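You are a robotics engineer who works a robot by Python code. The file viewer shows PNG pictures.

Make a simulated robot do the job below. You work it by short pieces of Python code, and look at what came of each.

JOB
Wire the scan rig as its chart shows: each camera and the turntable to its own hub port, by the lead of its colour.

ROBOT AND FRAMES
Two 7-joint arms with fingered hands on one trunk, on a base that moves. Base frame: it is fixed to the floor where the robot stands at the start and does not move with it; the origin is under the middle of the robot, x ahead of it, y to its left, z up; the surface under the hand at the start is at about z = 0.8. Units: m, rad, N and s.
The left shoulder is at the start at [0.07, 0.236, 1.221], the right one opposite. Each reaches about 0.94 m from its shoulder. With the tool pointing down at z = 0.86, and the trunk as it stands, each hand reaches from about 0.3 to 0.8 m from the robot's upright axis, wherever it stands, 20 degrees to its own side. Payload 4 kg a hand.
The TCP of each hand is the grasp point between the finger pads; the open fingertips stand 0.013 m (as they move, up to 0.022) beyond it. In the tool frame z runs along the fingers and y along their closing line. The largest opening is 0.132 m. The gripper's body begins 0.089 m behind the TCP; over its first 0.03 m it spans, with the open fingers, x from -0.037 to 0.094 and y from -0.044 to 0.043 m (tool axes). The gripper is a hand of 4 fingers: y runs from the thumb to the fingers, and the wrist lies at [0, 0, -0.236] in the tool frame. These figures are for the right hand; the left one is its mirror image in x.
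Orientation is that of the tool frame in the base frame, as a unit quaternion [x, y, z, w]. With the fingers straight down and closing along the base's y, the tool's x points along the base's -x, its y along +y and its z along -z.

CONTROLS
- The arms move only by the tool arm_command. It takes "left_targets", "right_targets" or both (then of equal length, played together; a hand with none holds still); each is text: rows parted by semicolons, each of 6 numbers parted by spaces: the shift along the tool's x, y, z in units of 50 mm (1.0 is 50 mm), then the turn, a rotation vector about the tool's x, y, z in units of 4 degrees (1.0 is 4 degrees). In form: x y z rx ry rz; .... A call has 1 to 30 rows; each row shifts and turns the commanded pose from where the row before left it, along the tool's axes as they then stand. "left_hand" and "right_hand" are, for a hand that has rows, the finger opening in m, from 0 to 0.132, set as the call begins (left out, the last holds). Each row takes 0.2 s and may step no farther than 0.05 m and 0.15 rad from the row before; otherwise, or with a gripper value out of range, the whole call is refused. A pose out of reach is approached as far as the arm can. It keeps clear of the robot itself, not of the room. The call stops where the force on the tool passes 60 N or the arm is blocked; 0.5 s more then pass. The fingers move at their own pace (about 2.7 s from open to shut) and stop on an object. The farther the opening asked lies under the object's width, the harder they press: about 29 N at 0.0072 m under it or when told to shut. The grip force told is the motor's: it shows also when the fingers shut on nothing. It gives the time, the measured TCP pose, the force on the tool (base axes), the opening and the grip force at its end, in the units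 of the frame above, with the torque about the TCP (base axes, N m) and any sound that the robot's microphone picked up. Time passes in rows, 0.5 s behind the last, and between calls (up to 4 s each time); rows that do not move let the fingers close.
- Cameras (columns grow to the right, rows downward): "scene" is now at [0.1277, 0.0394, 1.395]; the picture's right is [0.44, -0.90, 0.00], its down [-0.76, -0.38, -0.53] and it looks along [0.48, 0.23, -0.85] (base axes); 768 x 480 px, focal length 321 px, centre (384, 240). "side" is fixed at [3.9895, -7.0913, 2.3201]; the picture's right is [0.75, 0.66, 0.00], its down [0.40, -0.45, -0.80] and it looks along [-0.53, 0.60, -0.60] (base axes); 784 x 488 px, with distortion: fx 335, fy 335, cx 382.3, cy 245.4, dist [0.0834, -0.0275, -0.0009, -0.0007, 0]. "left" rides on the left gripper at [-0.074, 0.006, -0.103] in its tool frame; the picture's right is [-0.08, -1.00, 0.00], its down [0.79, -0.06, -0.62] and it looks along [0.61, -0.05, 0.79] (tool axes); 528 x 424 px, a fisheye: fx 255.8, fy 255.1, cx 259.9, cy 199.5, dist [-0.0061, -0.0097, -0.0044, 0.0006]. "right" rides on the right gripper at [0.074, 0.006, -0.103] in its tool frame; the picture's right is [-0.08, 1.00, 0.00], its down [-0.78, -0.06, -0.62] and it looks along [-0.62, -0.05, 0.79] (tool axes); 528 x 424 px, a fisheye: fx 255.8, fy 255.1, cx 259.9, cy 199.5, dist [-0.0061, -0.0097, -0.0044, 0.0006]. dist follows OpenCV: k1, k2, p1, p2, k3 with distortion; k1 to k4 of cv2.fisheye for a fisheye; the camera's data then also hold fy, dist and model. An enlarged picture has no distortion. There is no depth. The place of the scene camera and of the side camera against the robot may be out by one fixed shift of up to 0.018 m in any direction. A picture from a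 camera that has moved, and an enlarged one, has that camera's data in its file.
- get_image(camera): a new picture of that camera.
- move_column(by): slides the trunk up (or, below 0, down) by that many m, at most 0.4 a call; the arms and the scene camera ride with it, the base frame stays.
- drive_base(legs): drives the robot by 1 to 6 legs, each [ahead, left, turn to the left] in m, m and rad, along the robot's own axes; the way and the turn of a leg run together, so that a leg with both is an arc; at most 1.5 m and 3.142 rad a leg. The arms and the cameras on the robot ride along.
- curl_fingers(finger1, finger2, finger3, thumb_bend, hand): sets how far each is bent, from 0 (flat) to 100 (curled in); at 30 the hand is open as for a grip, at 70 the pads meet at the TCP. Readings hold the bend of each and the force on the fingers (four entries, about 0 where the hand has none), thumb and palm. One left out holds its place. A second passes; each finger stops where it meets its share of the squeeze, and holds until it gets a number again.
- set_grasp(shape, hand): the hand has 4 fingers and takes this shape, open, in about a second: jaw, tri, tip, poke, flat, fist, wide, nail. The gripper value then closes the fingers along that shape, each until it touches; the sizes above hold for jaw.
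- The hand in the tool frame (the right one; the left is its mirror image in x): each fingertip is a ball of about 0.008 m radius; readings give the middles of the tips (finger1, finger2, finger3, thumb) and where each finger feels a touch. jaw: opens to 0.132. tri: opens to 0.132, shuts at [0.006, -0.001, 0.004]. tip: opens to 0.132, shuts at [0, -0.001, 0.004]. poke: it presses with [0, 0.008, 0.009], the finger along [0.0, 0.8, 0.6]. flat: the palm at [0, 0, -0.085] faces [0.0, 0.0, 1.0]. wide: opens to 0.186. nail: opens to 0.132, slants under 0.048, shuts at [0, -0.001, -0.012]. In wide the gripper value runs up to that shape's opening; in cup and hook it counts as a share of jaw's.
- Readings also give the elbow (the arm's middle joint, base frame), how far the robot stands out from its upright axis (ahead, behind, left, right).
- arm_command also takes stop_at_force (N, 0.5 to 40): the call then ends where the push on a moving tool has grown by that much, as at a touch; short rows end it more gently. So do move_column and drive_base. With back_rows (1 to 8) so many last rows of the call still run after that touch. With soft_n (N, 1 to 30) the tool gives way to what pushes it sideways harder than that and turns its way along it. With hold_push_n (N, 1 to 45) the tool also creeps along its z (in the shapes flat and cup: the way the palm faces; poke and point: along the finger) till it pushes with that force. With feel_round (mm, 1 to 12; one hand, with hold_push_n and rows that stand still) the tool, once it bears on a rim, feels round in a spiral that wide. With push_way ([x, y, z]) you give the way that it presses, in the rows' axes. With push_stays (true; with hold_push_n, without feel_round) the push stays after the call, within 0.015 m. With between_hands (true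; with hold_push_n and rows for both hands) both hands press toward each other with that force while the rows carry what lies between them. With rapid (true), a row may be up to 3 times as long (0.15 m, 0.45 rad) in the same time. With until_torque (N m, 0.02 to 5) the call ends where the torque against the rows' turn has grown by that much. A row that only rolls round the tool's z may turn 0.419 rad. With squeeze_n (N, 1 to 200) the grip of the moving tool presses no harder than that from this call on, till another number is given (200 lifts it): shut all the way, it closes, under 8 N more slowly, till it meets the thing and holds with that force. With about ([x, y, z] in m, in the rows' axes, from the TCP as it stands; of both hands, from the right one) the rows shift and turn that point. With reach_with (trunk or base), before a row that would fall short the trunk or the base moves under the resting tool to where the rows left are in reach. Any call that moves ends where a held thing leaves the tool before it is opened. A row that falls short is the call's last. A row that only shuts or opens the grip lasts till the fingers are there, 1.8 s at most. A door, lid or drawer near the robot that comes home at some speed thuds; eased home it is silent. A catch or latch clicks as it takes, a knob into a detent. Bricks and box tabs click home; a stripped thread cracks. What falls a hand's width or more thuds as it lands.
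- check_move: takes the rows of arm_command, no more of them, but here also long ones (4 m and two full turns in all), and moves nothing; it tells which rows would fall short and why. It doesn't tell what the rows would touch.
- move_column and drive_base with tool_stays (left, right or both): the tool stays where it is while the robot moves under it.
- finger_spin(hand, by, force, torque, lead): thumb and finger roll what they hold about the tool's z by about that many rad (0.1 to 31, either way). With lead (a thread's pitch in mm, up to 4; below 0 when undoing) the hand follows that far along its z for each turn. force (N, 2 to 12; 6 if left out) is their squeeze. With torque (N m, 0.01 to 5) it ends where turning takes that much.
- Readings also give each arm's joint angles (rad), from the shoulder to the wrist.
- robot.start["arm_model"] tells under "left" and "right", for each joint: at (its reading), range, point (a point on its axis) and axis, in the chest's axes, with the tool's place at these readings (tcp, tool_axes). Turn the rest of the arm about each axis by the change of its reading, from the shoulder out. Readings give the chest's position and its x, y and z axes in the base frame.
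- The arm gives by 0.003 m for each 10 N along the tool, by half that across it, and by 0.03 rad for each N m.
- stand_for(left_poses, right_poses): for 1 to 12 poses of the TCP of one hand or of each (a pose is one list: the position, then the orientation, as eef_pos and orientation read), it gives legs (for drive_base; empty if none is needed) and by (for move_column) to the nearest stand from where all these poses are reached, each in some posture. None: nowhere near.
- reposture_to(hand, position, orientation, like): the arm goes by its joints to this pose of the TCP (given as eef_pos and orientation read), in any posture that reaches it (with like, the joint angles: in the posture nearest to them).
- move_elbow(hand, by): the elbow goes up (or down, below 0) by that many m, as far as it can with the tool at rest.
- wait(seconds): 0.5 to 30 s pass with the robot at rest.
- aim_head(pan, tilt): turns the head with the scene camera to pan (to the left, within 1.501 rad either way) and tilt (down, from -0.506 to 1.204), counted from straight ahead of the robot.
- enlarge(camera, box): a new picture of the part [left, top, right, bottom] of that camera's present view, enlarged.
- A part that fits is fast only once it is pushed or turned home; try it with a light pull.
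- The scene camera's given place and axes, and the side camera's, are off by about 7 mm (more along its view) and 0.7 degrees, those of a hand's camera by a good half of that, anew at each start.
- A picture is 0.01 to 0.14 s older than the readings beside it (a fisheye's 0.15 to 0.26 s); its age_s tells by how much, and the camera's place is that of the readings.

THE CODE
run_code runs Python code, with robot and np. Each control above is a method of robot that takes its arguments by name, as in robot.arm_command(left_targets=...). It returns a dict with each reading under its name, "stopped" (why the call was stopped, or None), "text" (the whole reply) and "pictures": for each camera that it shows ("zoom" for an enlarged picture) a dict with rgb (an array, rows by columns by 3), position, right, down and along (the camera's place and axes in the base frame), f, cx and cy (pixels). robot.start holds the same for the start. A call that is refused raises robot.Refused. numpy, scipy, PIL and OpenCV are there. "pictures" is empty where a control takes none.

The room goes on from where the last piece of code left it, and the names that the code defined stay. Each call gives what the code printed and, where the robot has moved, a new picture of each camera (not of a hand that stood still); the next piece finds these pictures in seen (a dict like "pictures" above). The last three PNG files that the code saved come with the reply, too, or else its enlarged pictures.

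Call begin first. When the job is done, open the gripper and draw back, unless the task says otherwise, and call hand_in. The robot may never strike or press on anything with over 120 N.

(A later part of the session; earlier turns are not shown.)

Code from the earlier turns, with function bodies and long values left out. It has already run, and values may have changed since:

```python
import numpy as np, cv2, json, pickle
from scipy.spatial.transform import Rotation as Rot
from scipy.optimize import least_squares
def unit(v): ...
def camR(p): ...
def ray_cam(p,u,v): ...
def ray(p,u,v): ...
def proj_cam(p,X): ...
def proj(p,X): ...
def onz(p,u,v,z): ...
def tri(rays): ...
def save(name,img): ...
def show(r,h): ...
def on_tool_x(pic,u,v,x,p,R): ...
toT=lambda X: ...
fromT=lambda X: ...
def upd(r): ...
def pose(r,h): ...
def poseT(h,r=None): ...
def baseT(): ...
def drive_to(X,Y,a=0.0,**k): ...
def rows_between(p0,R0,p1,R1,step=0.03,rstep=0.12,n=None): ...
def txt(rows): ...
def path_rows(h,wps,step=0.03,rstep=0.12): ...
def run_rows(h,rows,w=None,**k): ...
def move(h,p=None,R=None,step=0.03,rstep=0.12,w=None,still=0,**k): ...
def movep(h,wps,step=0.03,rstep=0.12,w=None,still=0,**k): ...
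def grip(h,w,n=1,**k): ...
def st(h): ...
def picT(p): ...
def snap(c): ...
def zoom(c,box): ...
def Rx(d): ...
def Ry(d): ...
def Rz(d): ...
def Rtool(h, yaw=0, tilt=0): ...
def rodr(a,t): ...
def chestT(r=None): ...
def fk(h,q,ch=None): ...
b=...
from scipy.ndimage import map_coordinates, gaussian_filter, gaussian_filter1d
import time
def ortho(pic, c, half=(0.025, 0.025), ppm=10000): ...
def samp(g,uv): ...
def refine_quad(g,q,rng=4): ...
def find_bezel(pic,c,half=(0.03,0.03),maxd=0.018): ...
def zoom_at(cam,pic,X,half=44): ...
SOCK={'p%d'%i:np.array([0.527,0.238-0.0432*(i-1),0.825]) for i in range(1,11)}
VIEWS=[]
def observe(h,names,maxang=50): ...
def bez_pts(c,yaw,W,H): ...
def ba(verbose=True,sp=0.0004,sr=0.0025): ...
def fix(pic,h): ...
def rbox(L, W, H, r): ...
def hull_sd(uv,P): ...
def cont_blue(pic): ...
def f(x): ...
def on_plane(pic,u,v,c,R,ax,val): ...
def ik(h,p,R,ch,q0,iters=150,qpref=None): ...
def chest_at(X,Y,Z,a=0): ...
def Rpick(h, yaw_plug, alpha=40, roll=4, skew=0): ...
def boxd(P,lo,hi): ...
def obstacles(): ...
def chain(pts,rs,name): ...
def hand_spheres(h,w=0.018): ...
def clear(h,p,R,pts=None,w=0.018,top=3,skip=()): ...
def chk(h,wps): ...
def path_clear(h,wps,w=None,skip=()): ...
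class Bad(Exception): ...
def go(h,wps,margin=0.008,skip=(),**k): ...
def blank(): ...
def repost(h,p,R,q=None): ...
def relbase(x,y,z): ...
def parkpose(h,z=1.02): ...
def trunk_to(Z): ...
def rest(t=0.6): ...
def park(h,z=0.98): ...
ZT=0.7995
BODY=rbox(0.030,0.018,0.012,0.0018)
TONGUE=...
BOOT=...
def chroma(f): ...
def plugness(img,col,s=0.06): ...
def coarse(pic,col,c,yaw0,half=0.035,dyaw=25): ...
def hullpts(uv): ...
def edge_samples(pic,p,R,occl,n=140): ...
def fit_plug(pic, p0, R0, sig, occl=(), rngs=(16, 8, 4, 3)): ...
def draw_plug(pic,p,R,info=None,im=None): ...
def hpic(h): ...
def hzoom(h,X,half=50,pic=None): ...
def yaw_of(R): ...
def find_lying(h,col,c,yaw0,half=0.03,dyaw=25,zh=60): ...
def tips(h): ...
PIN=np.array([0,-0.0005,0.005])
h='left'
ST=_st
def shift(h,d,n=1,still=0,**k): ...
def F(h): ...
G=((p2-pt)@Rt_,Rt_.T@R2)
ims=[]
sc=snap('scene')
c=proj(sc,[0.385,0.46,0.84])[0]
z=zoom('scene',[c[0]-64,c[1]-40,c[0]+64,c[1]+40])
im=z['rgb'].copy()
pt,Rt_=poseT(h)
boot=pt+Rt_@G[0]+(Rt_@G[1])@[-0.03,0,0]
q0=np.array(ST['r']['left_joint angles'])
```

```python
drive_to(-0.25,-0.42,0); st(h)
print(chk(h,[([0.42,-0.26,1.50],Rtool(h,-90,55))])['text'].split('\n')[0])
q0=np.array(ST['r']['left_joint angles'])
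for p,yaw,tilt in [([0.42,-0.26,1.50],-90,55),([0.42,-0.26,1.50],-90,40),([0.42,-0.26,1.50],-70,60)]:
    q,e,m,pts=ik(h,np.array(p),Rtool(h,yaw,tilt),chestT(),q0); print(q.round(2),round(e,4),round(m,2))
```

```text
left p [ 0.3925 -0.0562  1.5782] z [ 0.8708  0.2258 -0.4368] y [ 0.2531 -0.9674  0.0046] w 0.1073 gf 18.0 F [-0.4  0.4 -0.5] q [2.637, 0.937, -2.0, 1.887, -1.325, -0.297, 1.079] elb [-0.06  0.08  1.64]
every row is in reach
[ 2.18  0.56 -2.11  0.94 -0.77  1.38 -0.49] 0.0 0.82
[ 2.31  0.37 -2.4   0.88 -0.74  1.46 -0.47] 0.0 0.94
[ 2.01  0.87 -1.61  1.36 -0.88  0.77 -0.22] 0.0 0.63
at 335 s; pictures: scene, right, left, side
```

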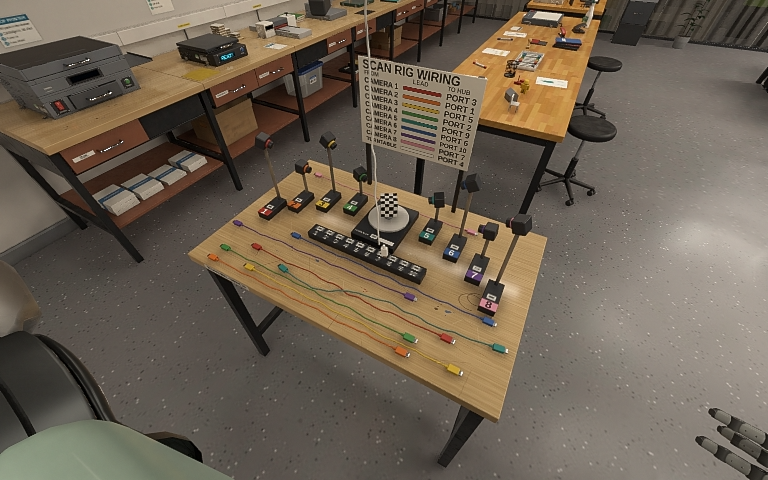

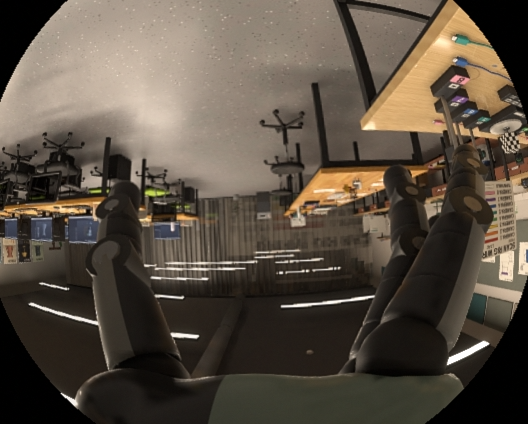

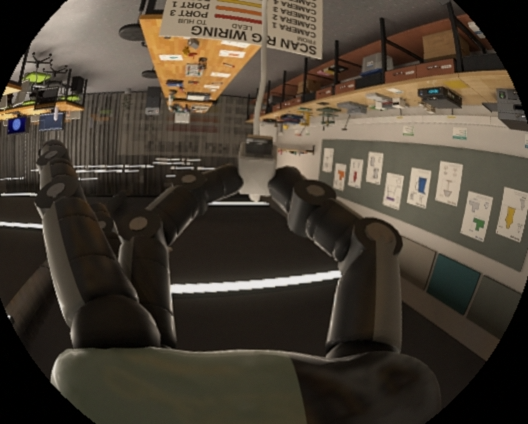

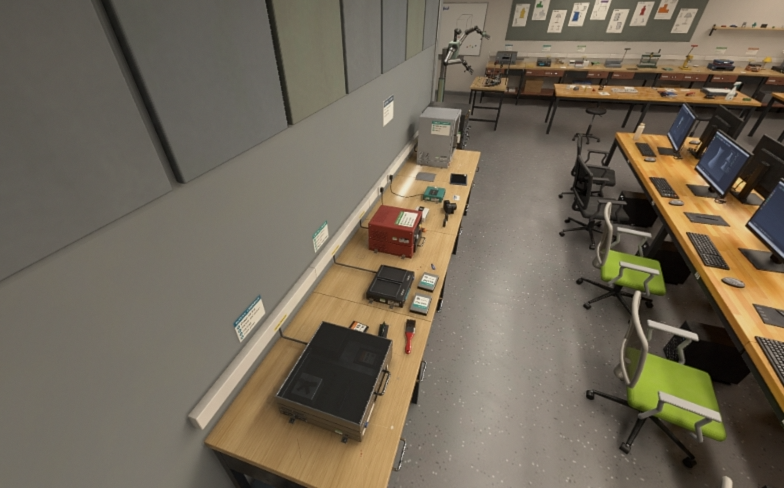

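```python
drive_to(-0.20,-0.42,0)
go(h,[([0.425,-0.265,1.56],Rtool(h,-90,55))],step=0.008,rstep=0.06); 
upd(robot.aim_head(pan=0.25,tilt=0.85)); rest(25); st(h)
go(h,[([0.425,-0.265,1.46],Rtool(h,-90,50))],step=0.005); rest(5)
def hangview(extra=None):
    pt,Rt_=poseT(h); boot=pt+Rt_@G[0]+(Rt_@G[1])@[-0.03,0,0]
    sc=snap('scene'); c=proj(sc,extra if extra is not None else [boot[0],boot[1],0.82])[0]; z=zoom('scene',[c[0]-64,c[1]-40,c[0]+64,c[1]+40]); im=z['rgb'].copy()
    for zz in np.arange(0.8,0.89,0.02):
        u,v=proj(z,[boot[0],boot[1],zz])[0]; cv2.circle(im,(int(u),int(v)),2,(0,255,255),-1)
    print(boot); save('a',im)
hangview()
```

```text
left p [ 0.4198 -0.2659  1.562 ] z [ 0.0064 -0.8181 -0.5751] y [-1.     -0.0041 -0.0053] w 0.1074 gf 17.9 F [-0.  -0.1 -0.3] q [2.36, 0.665, -2.101, 1.152, -0.737, 1.34, -0.318] elb [0.08 0.01 1.64]
[ 0.4225 -0.2906  1.4717]
at 384 s; pictures: scene, right, left, side, a.png
```

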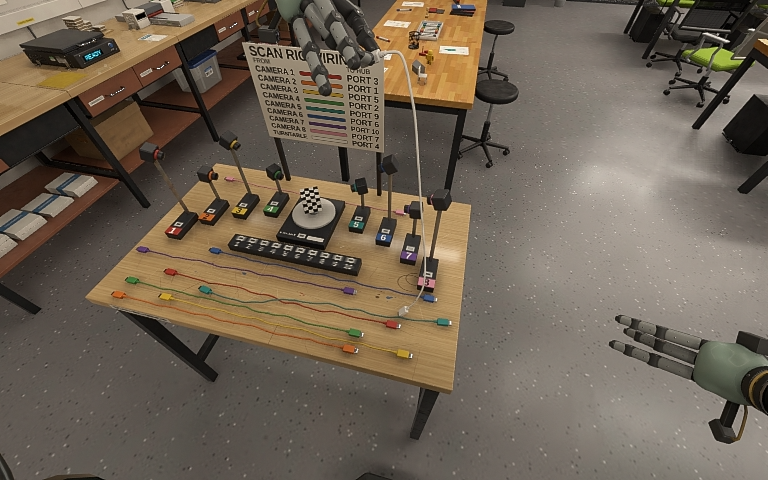

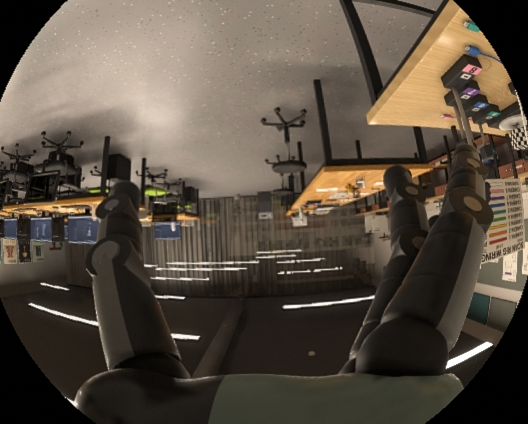

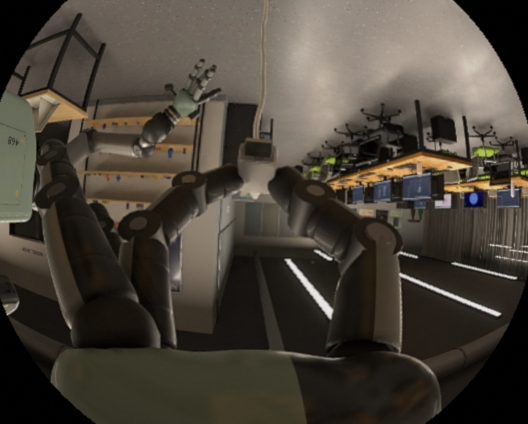

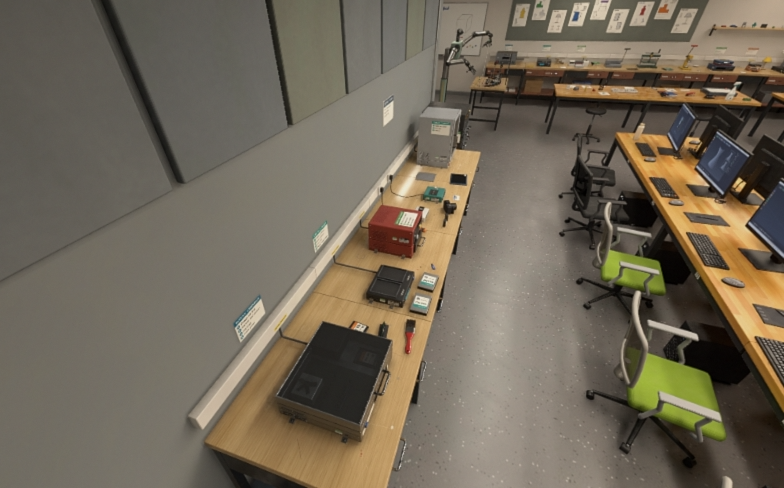

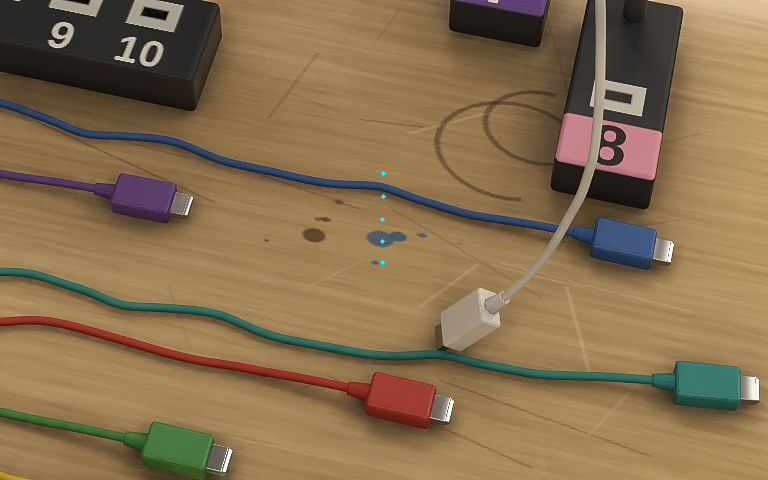

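```python
go(h,[([0.425,-0.265,1.51],None),([0.445,-0.225,1.51],None)],step=0.004); rest(10)
sc=snap('scene'); a=zoom_at('scene',sc,[0.42,-0.3,0.83],(64,40))['rgb']
go(h,[([0.445,-0.215,1.475],None),([0.44,-0.10,1.43],None),([0.43,-0.03,1.36],Rtool(h,-90,42))],step=0.005); rest(2); st(h)
b=zoom_at('scene',sc,[0.42,-0.3,0.83],(64,40))['rgb']
save('a',cv2.resize(np.hstack([a,b]),None,fx=0.6,fy=0.6,interpolation=cv2.INTER_AREA))
```

```text
Traceback (most recent call last):
  File "code50", line 4, in <module>
    go(h,[([0.445,-0.215,1.475],None),([0.44,-0.10,1.43],None),([0.43,-0.03,1.36],Rtool(h,-90,42))],step=0.005); rest(2); st(h)
    ~~^^^^^^^^^^^^^^^^^^^^^^^^^^^^^^^^^^^^^^^^^^^^^^^^^^^^^^^^^^^^^^^^^^^^^^^^^^^^^^^^^^^^^^^^^^^^^^^^^^^^^^^^^
Bad: row 3 (row 3: joint 3 at its end (1 is at the shoulder); short by 0.088 m and 0.122 rad; another posture of the arm reaches the last pose; with reach_with the robot looks for a place from which the rows are in reach)
at 399 s; pictures: scene, left, side, 527_zoom.png
```

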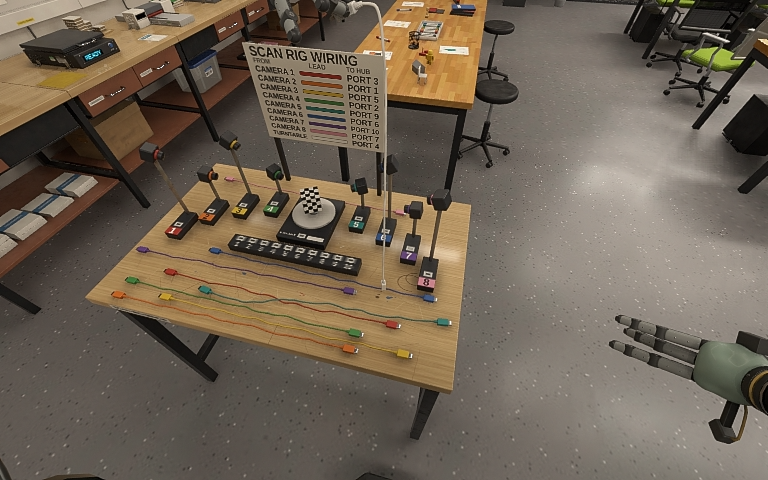

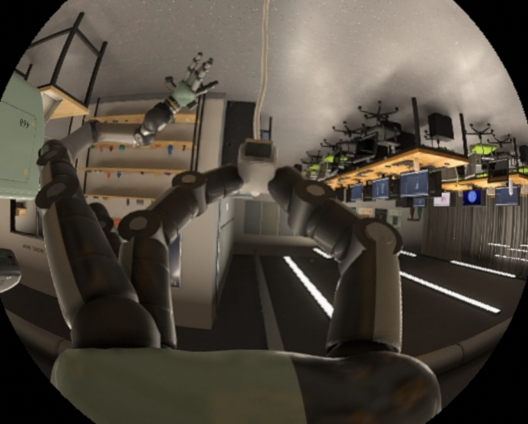

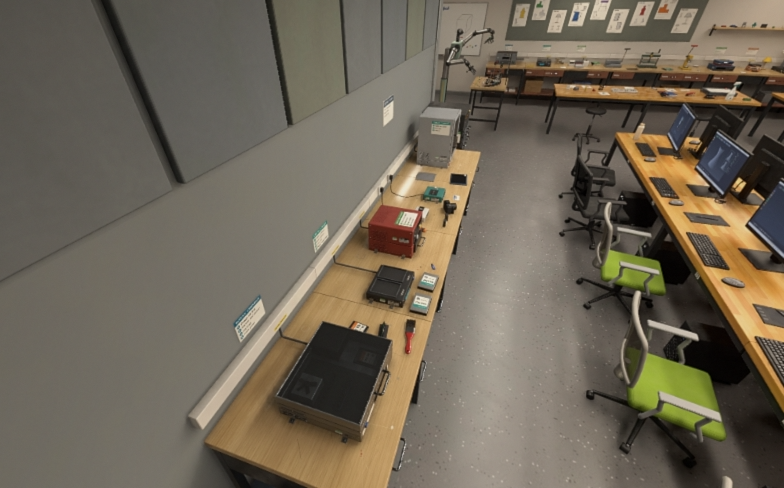

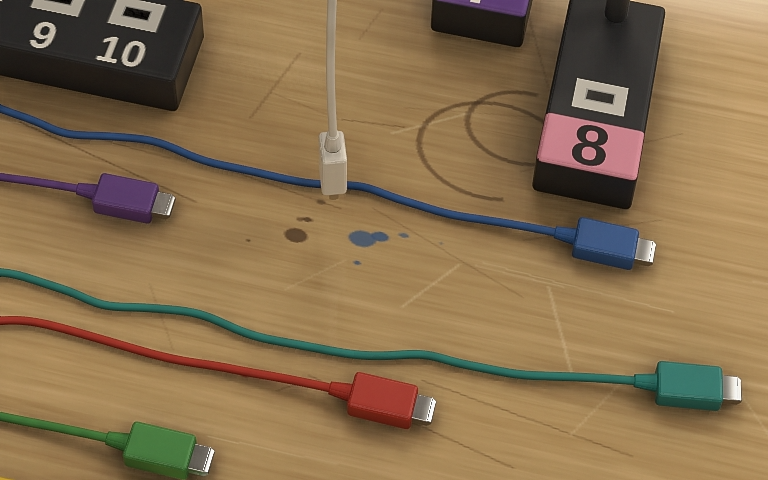

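```python
go(h,[([0.432,-0.26,1.505],None)],step=0.003); rest(6)
go(h,[([0.432,-0.245,1.482],None),([0.432,-0.14,1.45],None)],step=0.004); rest(1); st(h)
a=zoom_at('scene',sc,[0.42,-0.3,0.83],(64,40))['rgb']
drive_to(-0.18,-0.25,0,tool_stays='left'); st(h)
go(h,[([0.42,0.0,1.33],Rtool(h,-90,45))],step=0.008); rest(1); st(h)
sc=snap('scene'); b=zoom_at('scene',sc,[0.42,-0.3,0.83],(64,40))['rgb']
save('a',cv2.resize(np.hstack([a,b]),None,fx=0.6,fy=0.6,interpolation=cv2.INTER_AREA))
```

```text
left p [ 0.4322 -0.1385  1.4507] z [-0.0055 -0.7688 -0.6395] y [-1.      0.0069  0.0003] w 0.1074 gf 17.1 F [ 0.  -0.  -0.1] q [2.342, 0.717, -2.466, 1.084, -0.661, 1.468, -0.597] elb [0.09 0.03 1.62]
left p [ 0.4324 -0.1387  1.4506] z [-0.004  -0.7681 -0.6403] y [-1.      0.0062 -0.0012] w 0.1074 gf 17.3 F [-0.3  0.6  0.3] q [2.227, 0.735, -2.028, 1.426, -0.7, 1.052, -0.3] elb [0.12 0.19 1.61]
left p [0.4201 0.001  1.3296] z [ 0.0013 -0.7057 -0.7085] y [-1.     -0.0034  0.0016] w 0.1074 gf 17.7 F [-0.  0.  0.] q [2.189, 0.901, -2.231, 1.419, -0.873, 1.044, -0.726] elb [0.09 0.24 1.57]
at 428 s; pictures: scene, right, left, side, a.png
```

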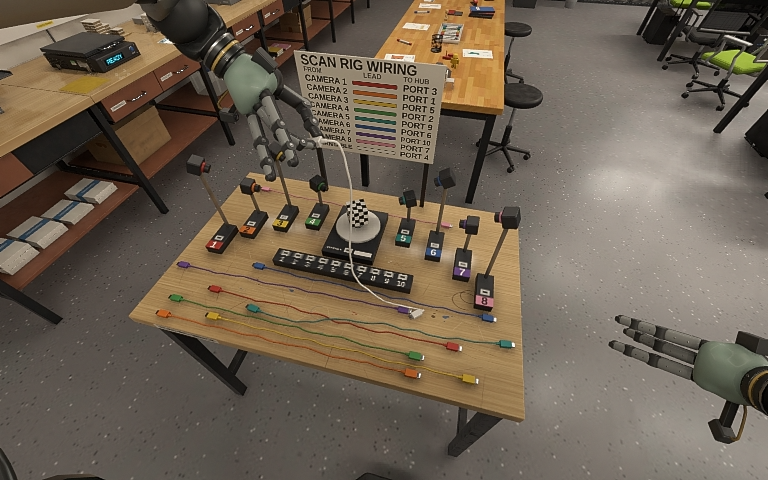

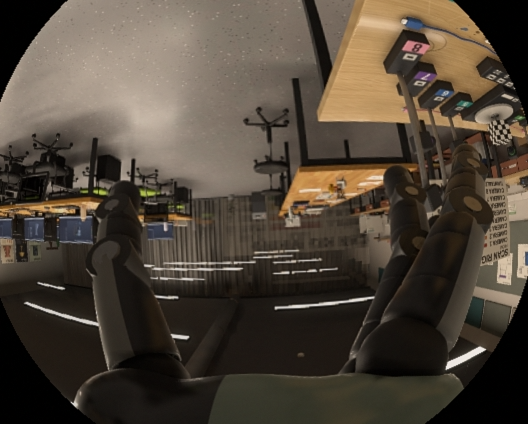

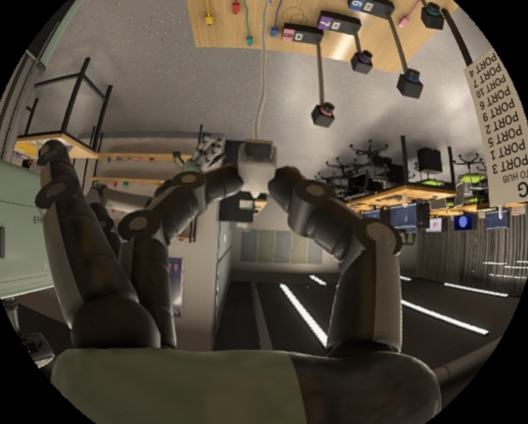

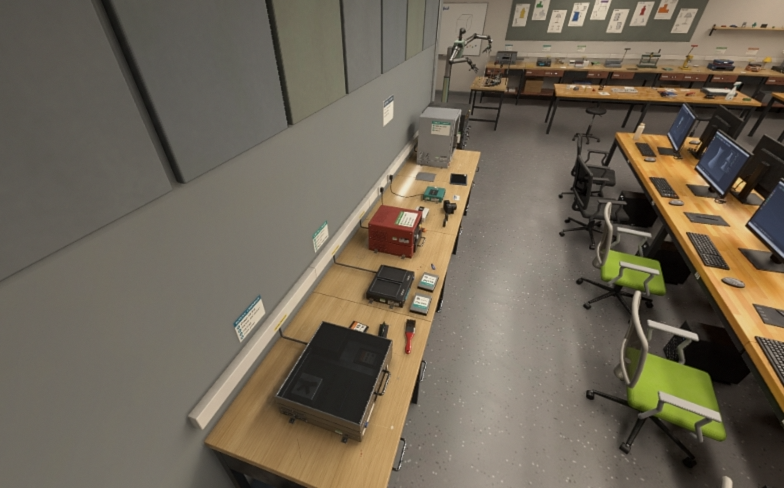

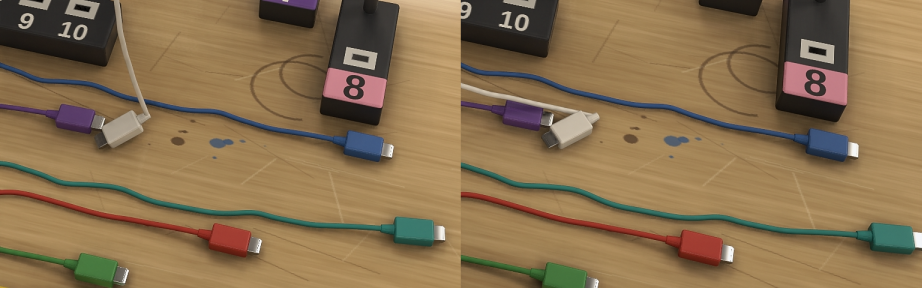

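```python
drive_to(-0.18,-0.22,0,tool_stays='left')
go(h,[([0.39,0.05,1.1],Rtool(h,-45,30)),([0.38,0.05,0.95],Rtool(h,0,10))],step=0.02); st(h)
upd(robot.move_column(by=-0.09,tool_stays='left')); st(h)
go(h,[([0.38,0.05,0.92],Rtool(h,60,10)),([0.38,0.05,0.88],Rtool(h,115,10))],step=0.02); rest(1); st(h)
sc=snap('scene'); z=zoom_at('scene',sc,[0.42,-0.05,0.83],(128,80))
```

```text
left p [0.3809 0.0516 0.9504] z [ 0.1742  0.0072 -0.9847] y [-0.0011 -1.     -0.0075] w 0.1074 gf 17.7 F [-0.2  0.1  0. ] q [1.511, 0.735, -2.103, 1.606, -0.887, -0.202, 0.846] elb [0.16 0.23 1.41]
left p [0.3793 0.0533 0.9499] z [ 0.17    0.0059 -0.9854] y [-0.0031 -1.     -0.0065] w 0.1074 gf 17.7 F [ 0.2 -0.1  0.3] q [1.684, 0.799, -2.058, 1.744, -1.056, -0.131, 0.915] elb [0.15 0.25 1.38]
left p [0.3814 0.0472 0.8806] z [-0.0717  0.1553 -0.9853] y [0.9075 0.4201 0.0002] w 0.1074 gf 17.7 F [-0.1  0.1  0.2] q [1.37, 0.534, -1.799, 1.258, -1.36, -0.131, 2.751] elb [0.19 0.16 1.29]
at 442 s; pictures: scene, right, left, side, 553_zoom.png
```

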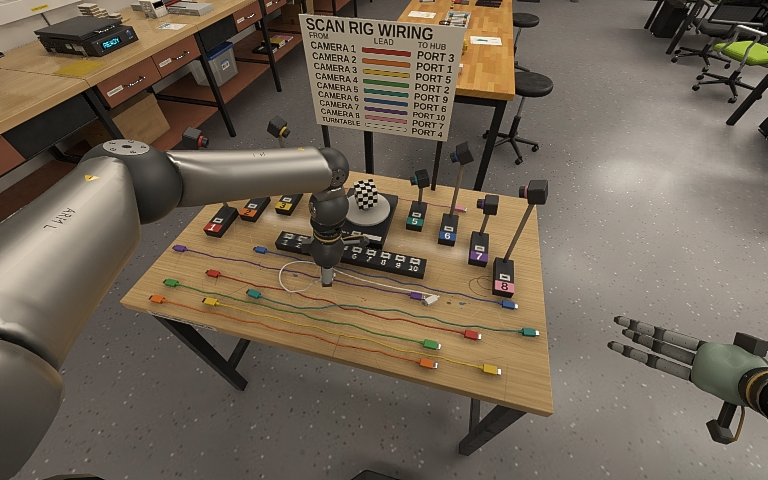

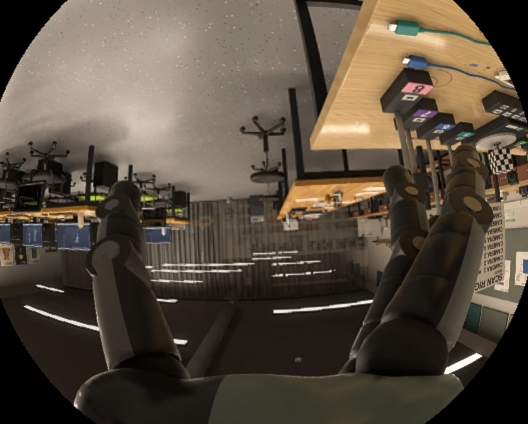

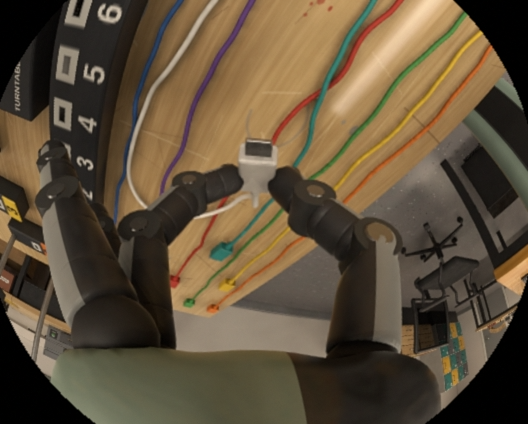

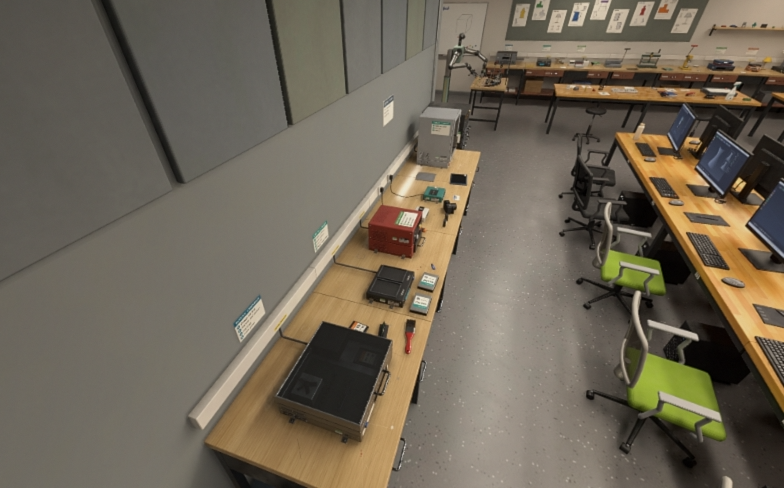

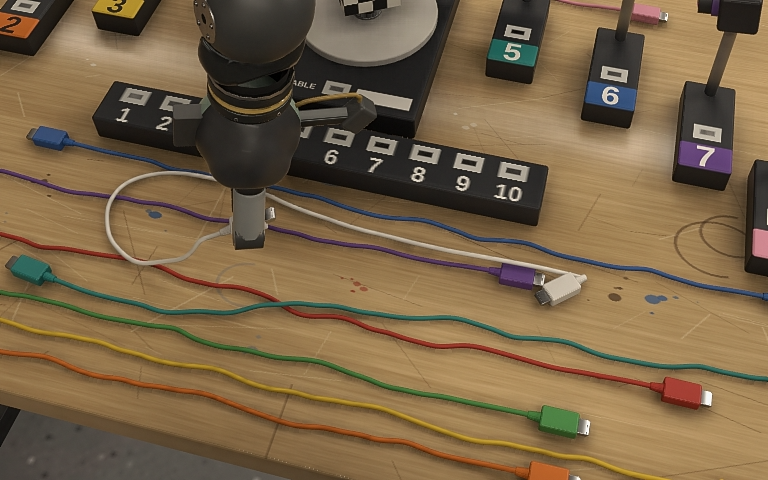

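```python
lib11 = r'''
MOUNT={}
for hh,sx in [('left',-1),('right',1)]:
    D=[Rot.from_matrix(v['tool'][1].T@v['R']) for v in VIEWS if v['h']==hh]
    MOUNT[hh]=(np.mean([v['tool'][1].T@(v['pos']-v['tool'][0]) for v in VIEWS if v['h']==hh],0),Rot.concatenate(D).mean().as_matrix())
def at_tool(pic,h,p=None,R=None):
    # the picture with its camera put where the tool reading says (noise-free between tool and camera)
    if p is None: p,R=poseT(h)
    q=dict(pic); q['position']=p+R@MOUNT[h][0]; q['right'],q['down'],q['along']=(R@MOUNT[h][1]).T
    return fix(q,h)
def hpic(h): return at_tool(snap(h),h)
def hzoom(h,X,half=50,pic=None):
    if pic is None:
        pic=at_tool(dict(f=255.8,fy=255.1,cx=259.9,cy=199.5,dist=[-0.0061,-0.0097,-0.0044,0.0006],model='fisheye',rgb=np.zeros((424,528,3),np.uint8)),h)
    return at_tool(zoom_at(h,pic,X,half),h)
def omap(pic,c,half=(0.1,0.15),ppm=2400,z=0.803,marks=(),g=0.05):
    im,xs,ys=ortho(pic,np.array([c[0],c[1],z]),half,ppm); im=im.copy()
    uv=lambda P:(int((ys[0]-P[1])*ppm),int((xs[0]-P[0])*ppm))
    for X in np.arange(np.ceil(xs[-1]/g)*g,xs[0],g):
        cv2.putText(im,'%.2f'%X,(2,uv((X,0))[1]+4),0,0.4,(255,255,255))
        for Y in np.arange(np.ceil(ys[-1]/g)*g,ys[0],g): cv2.drawMarker(im,uv((X,Y)),(255,255,255),0,5)
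    for Y in np.arange(np.ceil(ys[-1]/g)*g,ys[0],g): cv2.putText(im,'%.2f'%Y,(uv((0,Y))[0]-15,12),0,0.4,(255,255,255))
    for P,r in marks: cv2.circle(im,uv(P),int(r*ppm),(0,255,255),1)
    return im
def pick_marks(h,p,R,w=0.03):
    return [(p+R@x,r) for x,r in [([0,-w/2-.009,.003],.0105),([0,w/2+.008,.005],.008),([(-.023 if h=='right' else .023),.102,-.012],.008)]]
def occl(h):
    T=tips(h); p,R=poseT(h); return [(T[1],0.0095),(T[3],0.0115),(T[1]+R@[0,.008,-.008],0.0095),(T[3]+R@[0,-.004,-.01],0.0115),(T[3]+R@[0,-.009,-.02],0.012)]
'''
open('lib11.py','w').write(lib11); exec(lib11)
Rt=Rpick(h,-65,40,3); g=np.array([0.385,0.06,0.81])
save('a',omap(hpic(h),[0.40,0.03],marks=pick_marks(h,g-Rt@PIN,Rt)))
```

```text
at 442 s; pictures: a.png
```

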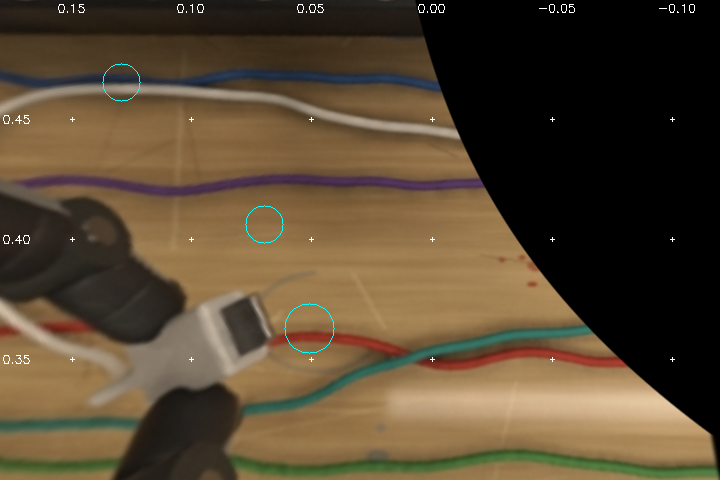

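```python
lib12 = r'''
GR={}
def inhand(h,sig=(0.003,0.003,0.003,0.04,0.12,0.08),rngs=(16,8,4,3),quiet=False):
    pt,Rt=poseT(h); g=GR[h]; z=hzoom(h,pt+Rt@(g[0]+g[1]@[0.004,0,0]),55)
    p,R,info=fit_plug(z,pt+Rt@g[0],Rt@g[1],sig,occl(h),rngs); GR[h]=((p-pt)@Rt,Rt.T@R)
    a=GR[h][1][:,0]
    if not quiet: print('inhand',GR[h][0]*1000,'gamma %.1f'%np.degrees(np.arctan2(abs(a[0]),a[2])),'d',info['d'],'inl %.2f'%info['inl'])
    return draw_plug(z,p,R,info)
def tool_for(h,p,R):
    Rt=R@GR[h][1].T; return np.array(p,float)-Rt@GR[h][0],Rt
def plug_pose(h):
    pt,Rt=poseT(h); return pt+Rt@GR[h][0],Rt@GR[h][1]
def shift(h,d,n=1,still=0,**k):
    p,R=poseT(h); return run_rows(h,[np.r_[R.T@np.array(d,float)/n/0.05,0,0,0]]*n+[np.zeros(6)]*still,**k)
def F(h):
    r=ST['r']; return toT(r.get(h+'_mean force',r[h+'_wrist_force']))
def show(h):
    r=ST['r']; print(h,r[h+'_shape'],'w',r[h+'_width'],'bend',r[h+'_bend'],'ff',r[h+'_finger forces'],'tips',r[h+'_fingertips'])
def setdown(h,xy,yaw,w=0.03):
    p,R=tool_for(h,[xy[0],xy[1],ZT+0.006],Rz(yaw))
    go(h,[(p+[0,0,0.02],R)],margin=0.003); move(h,p+[0,0,0.005],R,step=0.005,still=1)
    shift(h,[0,0,-0.009],9,stop_at_force=2.5); print('down',plug_pose(h)[0],F(h).round(1))
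    grip(h,w,3); show(h)
'''
open('lib12.py','w').write(lib12); exec(lib12)
GR[h]=G; inhand(h)
setdown(h,[0.391,0.05],-65)
shift(h,[0,0,0.02],2,2)
Rt=Rpick(h,-65,40,3); g=np.array([0.391,0.05,0.81])
go(h,[(g-Rt@PIN+[0,0,0.025],Rt)],margin=0.003); rest(); st(h); show(h)
p,R,im=find_lying(h,'white',g,-65,0.015); save('a',im)
```

```text
inhand [-3.0218  0.2787  6.4692] gamma 103.3 d [-0.25 -1.34  1.9  -1.18 -2.35  0.59] inl 0.85
Traceback (most recent call last):
  File "code54", line 28, in <module>
    setdown(h,[0.391,0.05],-65)
    ~~~~~~~^^^^^^^^^^^^^^^^^^^^
Bad: clearance (0.0014, 'hub', 'spare', 0, np.float64(1.0))
at 442 s; pictures: scene, side, 556_zoom.png
```

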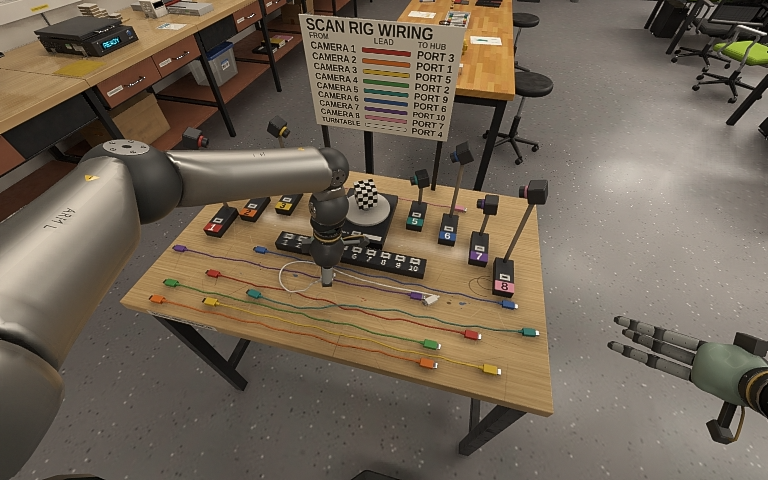

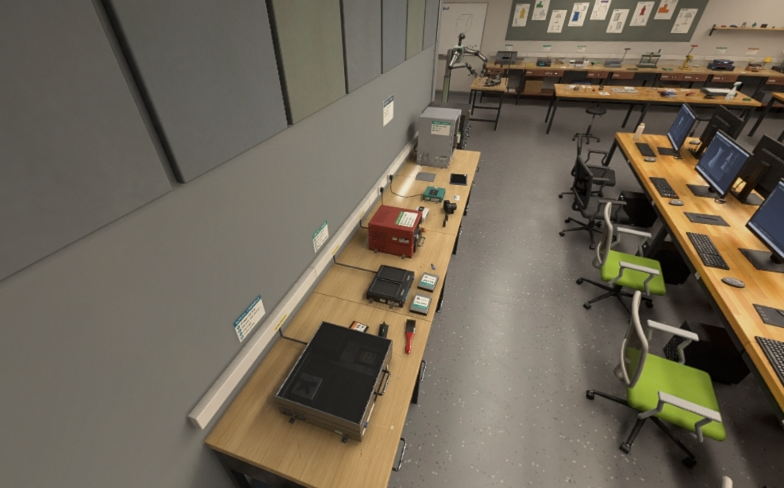

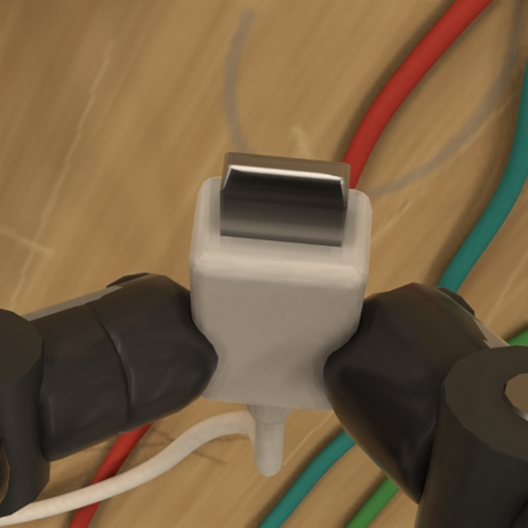

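```python
lib13 = r'''
def feat(pic):
    f=cv2.GaussianBlur(pic['rgb'].astype(np.float32),(0,0),0.8); C=chroma(f)
    return [C[...,0]*6,C[...,1]*6,C[...,2]*6,np.log(f.sum(2)+20)*0.5]
def contour(uv,n):
    uv=hullpts(uv); uv=np.vstack([uv,uv[:1]]); L=np.r_[0,np.cumsum(np.linalg.norm(np.diff(uv,axis=0),axis=1))]
    s=np.linspace(0,L[-1],n,endpoint=False); P=np.column_stack([np.interp(s,L,uv[:,0]),np.interp(s,L,uv[:,1])])
    k=np.searchsorted(L,s,side='right')-1; t=uv[k+1]-uv[k]; t/=np.linalg.norm(t,axis=1)[:,None]+1e-9
    return P,np.column_stack([t[:,1],-t[:,0]])
def visible(pic,P,occ):
    H,W=pic['rgb'].shape[:2]; ok=(P[:,0]>6)&(P[:,0]<W-6)&(P[:,1]>6)&(P[:,1]<H-6)
    D=np.column_stack([(P[:,0]-pic['cx'])/pic['f'],(P[:,1]-pic['cy'])/pic.get('fy',pic['f']),np.ones(len(P))]); D=D/np.linalg.norm(D,axis=1)[:,None]@camR(pic).T
    for c,r in occ: ok&=np.linalg.norm(np.cross(c-pic['position'],D),axis=1)>r
    return ok
def samples2(pic,p,R,occ,tongue=True):
    ub=proj(pic,BODY@R.T+p); ut=proj(pic,TONGUE@R.T+p); front=(pic['position']-p)@R[:,0]>0.015
    P,N=contour(ub,140); ok=visible(pic,P,occ)&(hull_sd(proj(pic,BOOT@R.T+p),P)>6)
    if front: ok&=hull_sd(ut,P)>4
    P2,N2=contour(ut,60); ok2=visible(pic,P2,occ)&(hull_sd(ub,P2)>4 if not front else True)&tongue
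    return np.vstack([P[ok],P2[ok2]]),np.vstack([N[ok],N2[ok2]]),np.r_[np.zeros(ok.sum()),np.ones(ok2.sum())].astype(bool)
def fit_plug(pic,p0,R0,sig,occ=(),rngs=(16,8,4,3),Fe=None,tongue=True):
    Fe=Fe or feat(pic); sig=np.array(sig,float); x=np.zeros(6)
    get=lambda x:(p0+R0@(x[:3]*sig[:3]),R0@Rot.from_rotvec(x[3:]*sig[3:]).as_matrix())
    def dist(p,R,E,T):
        return np.where(T,hull_sd(proj(pic,TONGUE@R.T+p),E),hull_sd(proj(pic,BODY@R.T+p),E))
    for rng in rngs:
        p,R=get(x); P,N,T=samples2(pic,p,R,occ,tongue); o=np.arange(-rng-3,rng+3.01,0.5); U=P[:,None,:]+o[None,:,None]*N[:,None,:]
        G=np.sqrt(sum(gaussian_filter1d(samp(g,U),2,axis=1,order=1,mode='nearest')**2 for g in Fe))[:,6:-6]
        k=(G*np.exp(-0.5*(o[6:-6]/(1.3*rng))**2)).argmax(1); E=P+o[6:-6][k][:,None]*N; gk=G[np.arange(len(k)),k]; w=np.clip(gk/0.03,0.1,1)*np.where(T,0.6,1)
        def res(x):
            d=dist(*get(x),E,T)/0.7; c=max(1.0,rng/4)
            return np.r_[w*np.sign(d)*c*np.sqrt(np.log1p((d/c)**2))*0.5,x]
        x=least_squares(res,x,x_scale=np.r_[0.001/sig[:3],0.05/sig[3:]],max_nfev=15).x
    p,R=get(x); d=dist(p,R,E,T)
    return p,R,dict(E=E,inl=float(np.mean(abs(d)<1.5)),score=float(np.mean(np.clip(gk/0.02,0,1)*np.exp(-0.5*(d/1.0)**2))),n=len(E),d=np.r_[x[:3]*sig[:3]*1000,np.degrees(x[3:]*sig[3:])].round(2))
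def inhand(h,sig=(0.003,0.003,0.003,0.04,0.12,0.08),starts=(0,),quiet=False,z=None,tongue=True):
    pt,Rt=poseT(h); g=GR[h]; z=z or hzoom(h,pt+Rt@(g[0]+g[1]@[0.004,0,0]),55); Fe=feat(z); best=None
    for s in starts:
        D=Ry(s); g0=PIN+D@(g[0]-PIN); p,R,info=fit_plug(z,pt+Rt@g0,Rt@D@g[1],sig,occl(h),Fe=Fe,tongue=tongue)
        if best is None or info['score']>best[2]['score']: best=(p,R,info)
    p,R,info=best; old=GR[h]; GR[h]=((p-pt)@Rt,Rt.T@R); a=GR[h][1][:,0]
    if not quiet: print('inhand: pinch in plug',((PIN-GR[h][0])@GR[h][1]*1000).round(1),'gamma %.1f'%np.degrees(np.arctan2(abs(a[0]),a[2])),'change',((GR[h][0]-old[0])@old[1]*1000).round(1),np.degrees(Rot.from_matrix(old[1].T@GR[h][1]).as_rotvec()).round(1),'inl %.2f score %.2f'%(info['inl'],info['score']))
    return draw_plug(z,p,R,info)
'''
open('lib13.py','w').write(lib13); exec(lib13)
GR[h]=G; t0=time.time(); im=inhand(h,starts=(-30,-20,-10,0,10,20,30)); print(time.time()-t0); save('a',im)
```

```text
inhand: pinch in plug [-1.5 -0.9  5. ] gamma 116.6 change [-0.1 -1.4 -0.5] [ -1.4 -15.6   0.7] inl 0.95 score 0.90
4.378591537475586
at 442 s; pictures: a.png
```

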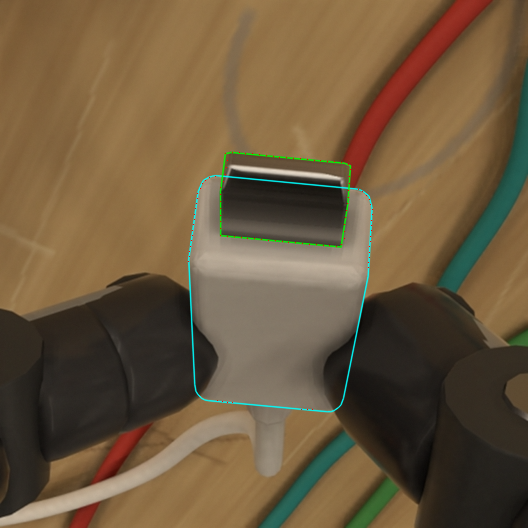

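```python
R=Rz(-55)@Ry(-10)   # tongue a little up; the table levels it
p,Rt=tool_for(h,[0.389,0.05,ZT+0.006],R)
print(clear(h,p,Rt,top=3,w=0.03))
go(h,[(p+[0,0,0.025],Rt)],margin=0.003); move(h,p+[0,0,0.008],Rt,step=0.005,still=1)
shift(h,[0,0,-0.012],12,stop_at_force=3.5); rest(); print('down',plug_pose(h)[0],F(h).round(1),tips(h)[:,2])
im1=inhand(h,starts=(0,10)); print(plug_pose(h)[1][:,0])
grip(h,0.03,3); show(h)
shift(h,[0,0,0.02],2,2)
Rt=Rpick(h,-55,40,3); g=np.array([0.389,0.05,0.81])
go(h,[(g-Rt@PIN+[0,0,0.025],Rt)],margin=0.003); rest(); st(h); show(h)
p,R,im=find_lying(h,'white',g,-55,0.015); save('a',np.hstack([im1,im]))
```

```text
[(-0.0062, 'hub', 'spare'), (0.002, 'table', 'thumb'), (0.0688, 'ttbase', 'spare')]
  > stopped in row 9 (left hand): the force on the tool changed by as much as was asked
down [0.3911 0.0493 0.8103] [0.7 0.6 4. ] [0.8351 0.8163 0.8384 0.8179]
inhand: pinch in plug [-3.5 -3.4  3.4] gamma 116.2 change [2.1 2.3 1.5] [-1.4  0.5 -2.5] inl 0.64 score 0.38
[ 0.5221 -0.8357  0.1704]
left tip w 0.0308 bend [0.0, 61.0, 3.0, 60.0] ff [5.4, 0.0, 0.0, 0.0, 0.2, 0.0] tips [[-0.0223, 0.1056, -0.0151], [-0.0003, 0.023, 0.0056], [0.0226, 0.0997, -0.0086], [0.0, -0.0244, 0.0025]]
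left p [0.3875 0.0535 0.8391] z [ 0.4036 -0.5079 -0.761 ] y [0.8181 0.5727 0.0517] w 0.0307 gf 0.0 F [0.3 0.  0. ] q [0.99, 1.066, -1.67, 1.534, -0.332, 0.113, 2.519] elb [0.05 0.3  1.25]
left tip w 0.0307 bend [5.0, 61.0, 5.0, 60.0] ff [0.0, 0.0, 0.1, 0.1, 0.1, 0.0] tips [[-0.023, 0.0973, -0.0088], [-0.0003, 0.023, 0.0056], [0.0236, 0.0972, -0.0078], [0.0, -0.0244, 0.0025]]
white score 0.39 p [0.3774 0.0404 0.8057] yaw -40.3 inl 0.69 [-0.31  0.22  0.23  0.42  0.09 -2.8 ]
at 453 s; pictures: scene, left, side, a.png
```

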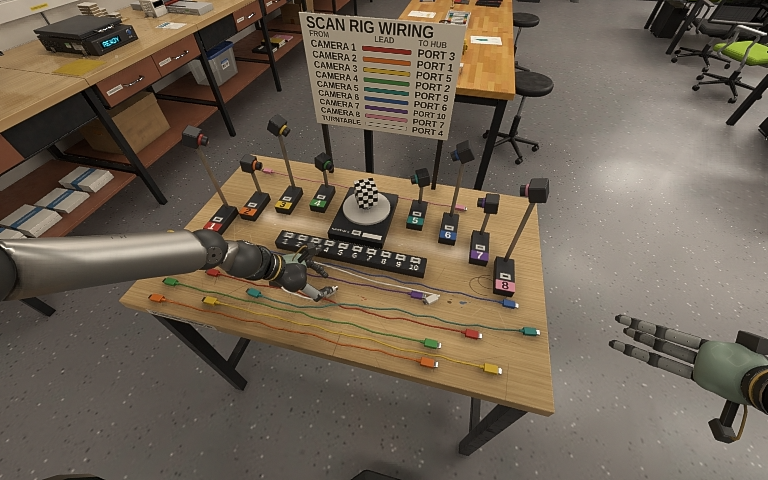

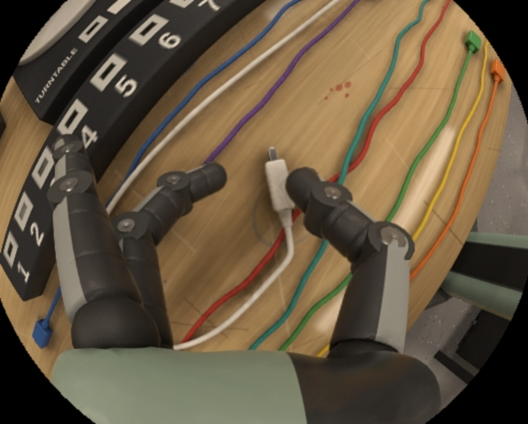

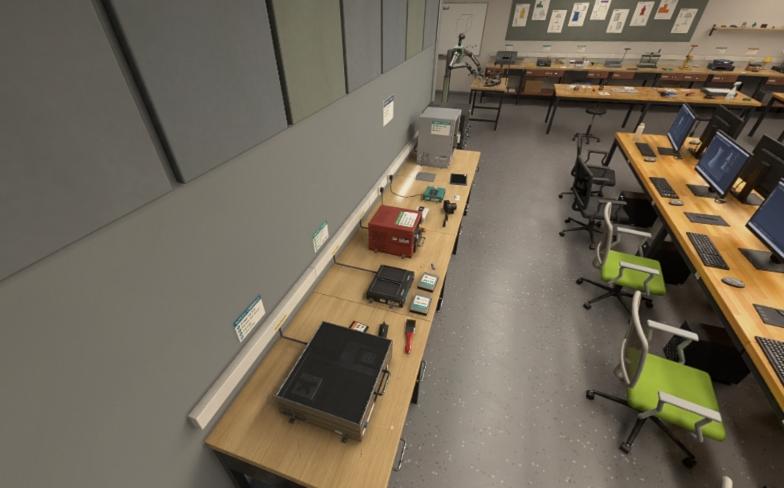

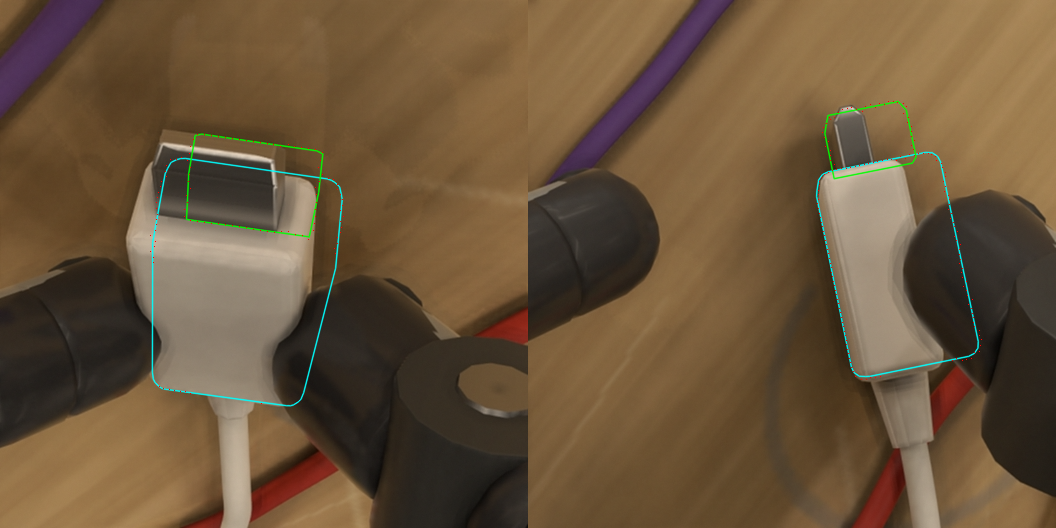

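```python
go(h,[([0.385,0.05,0.87],Rpick(h,-60,20,0))]); rest()
pic=hpic(h)
for n in ['p4','p5','p6']:
    z=hzoom(h,SOCK[n],44); f=find_bezel(z,SOCK[n])
    if f: print(n,(np.mean([onz(z,*q,SOCK[n][2]) for q in f[0]],0)-SOCK[n])*1000)
z=hzoom(h,[0.38,0.04,0.81],55); best=None
for dx in [-0.004,0,0.004,0.008]:
    p,R,info=fit_plug(z,np.array([0.3774+dx,0.0404+dx,ZT+0.009]),Rz(-41)@Rx(90),[0.003,0.001,0.003,0.05,0.1,0.05],occl(h))
    if best is None or info['score']>best[2]['score']: best=(p,R,info)
p,R,info=best; print(p,yaw_of(R),R[2],info['score']); save('a',np.hstack([draw_plug(z,p,R,info)[:480],omap(pic,[0.40,0.05],(0.1,0.1))]))
```

```text
p5 [-1.2212 -0.6294  0.    ]
p6 [-1.2127 -0.5338  0.    ]
[0.3794 0.0435 0.8087] -39.900502551099905 [-0.0105  0.9999  0.0014] 0.8947887030154327
at 454 s; pictures: scene, left, side, a.png
```

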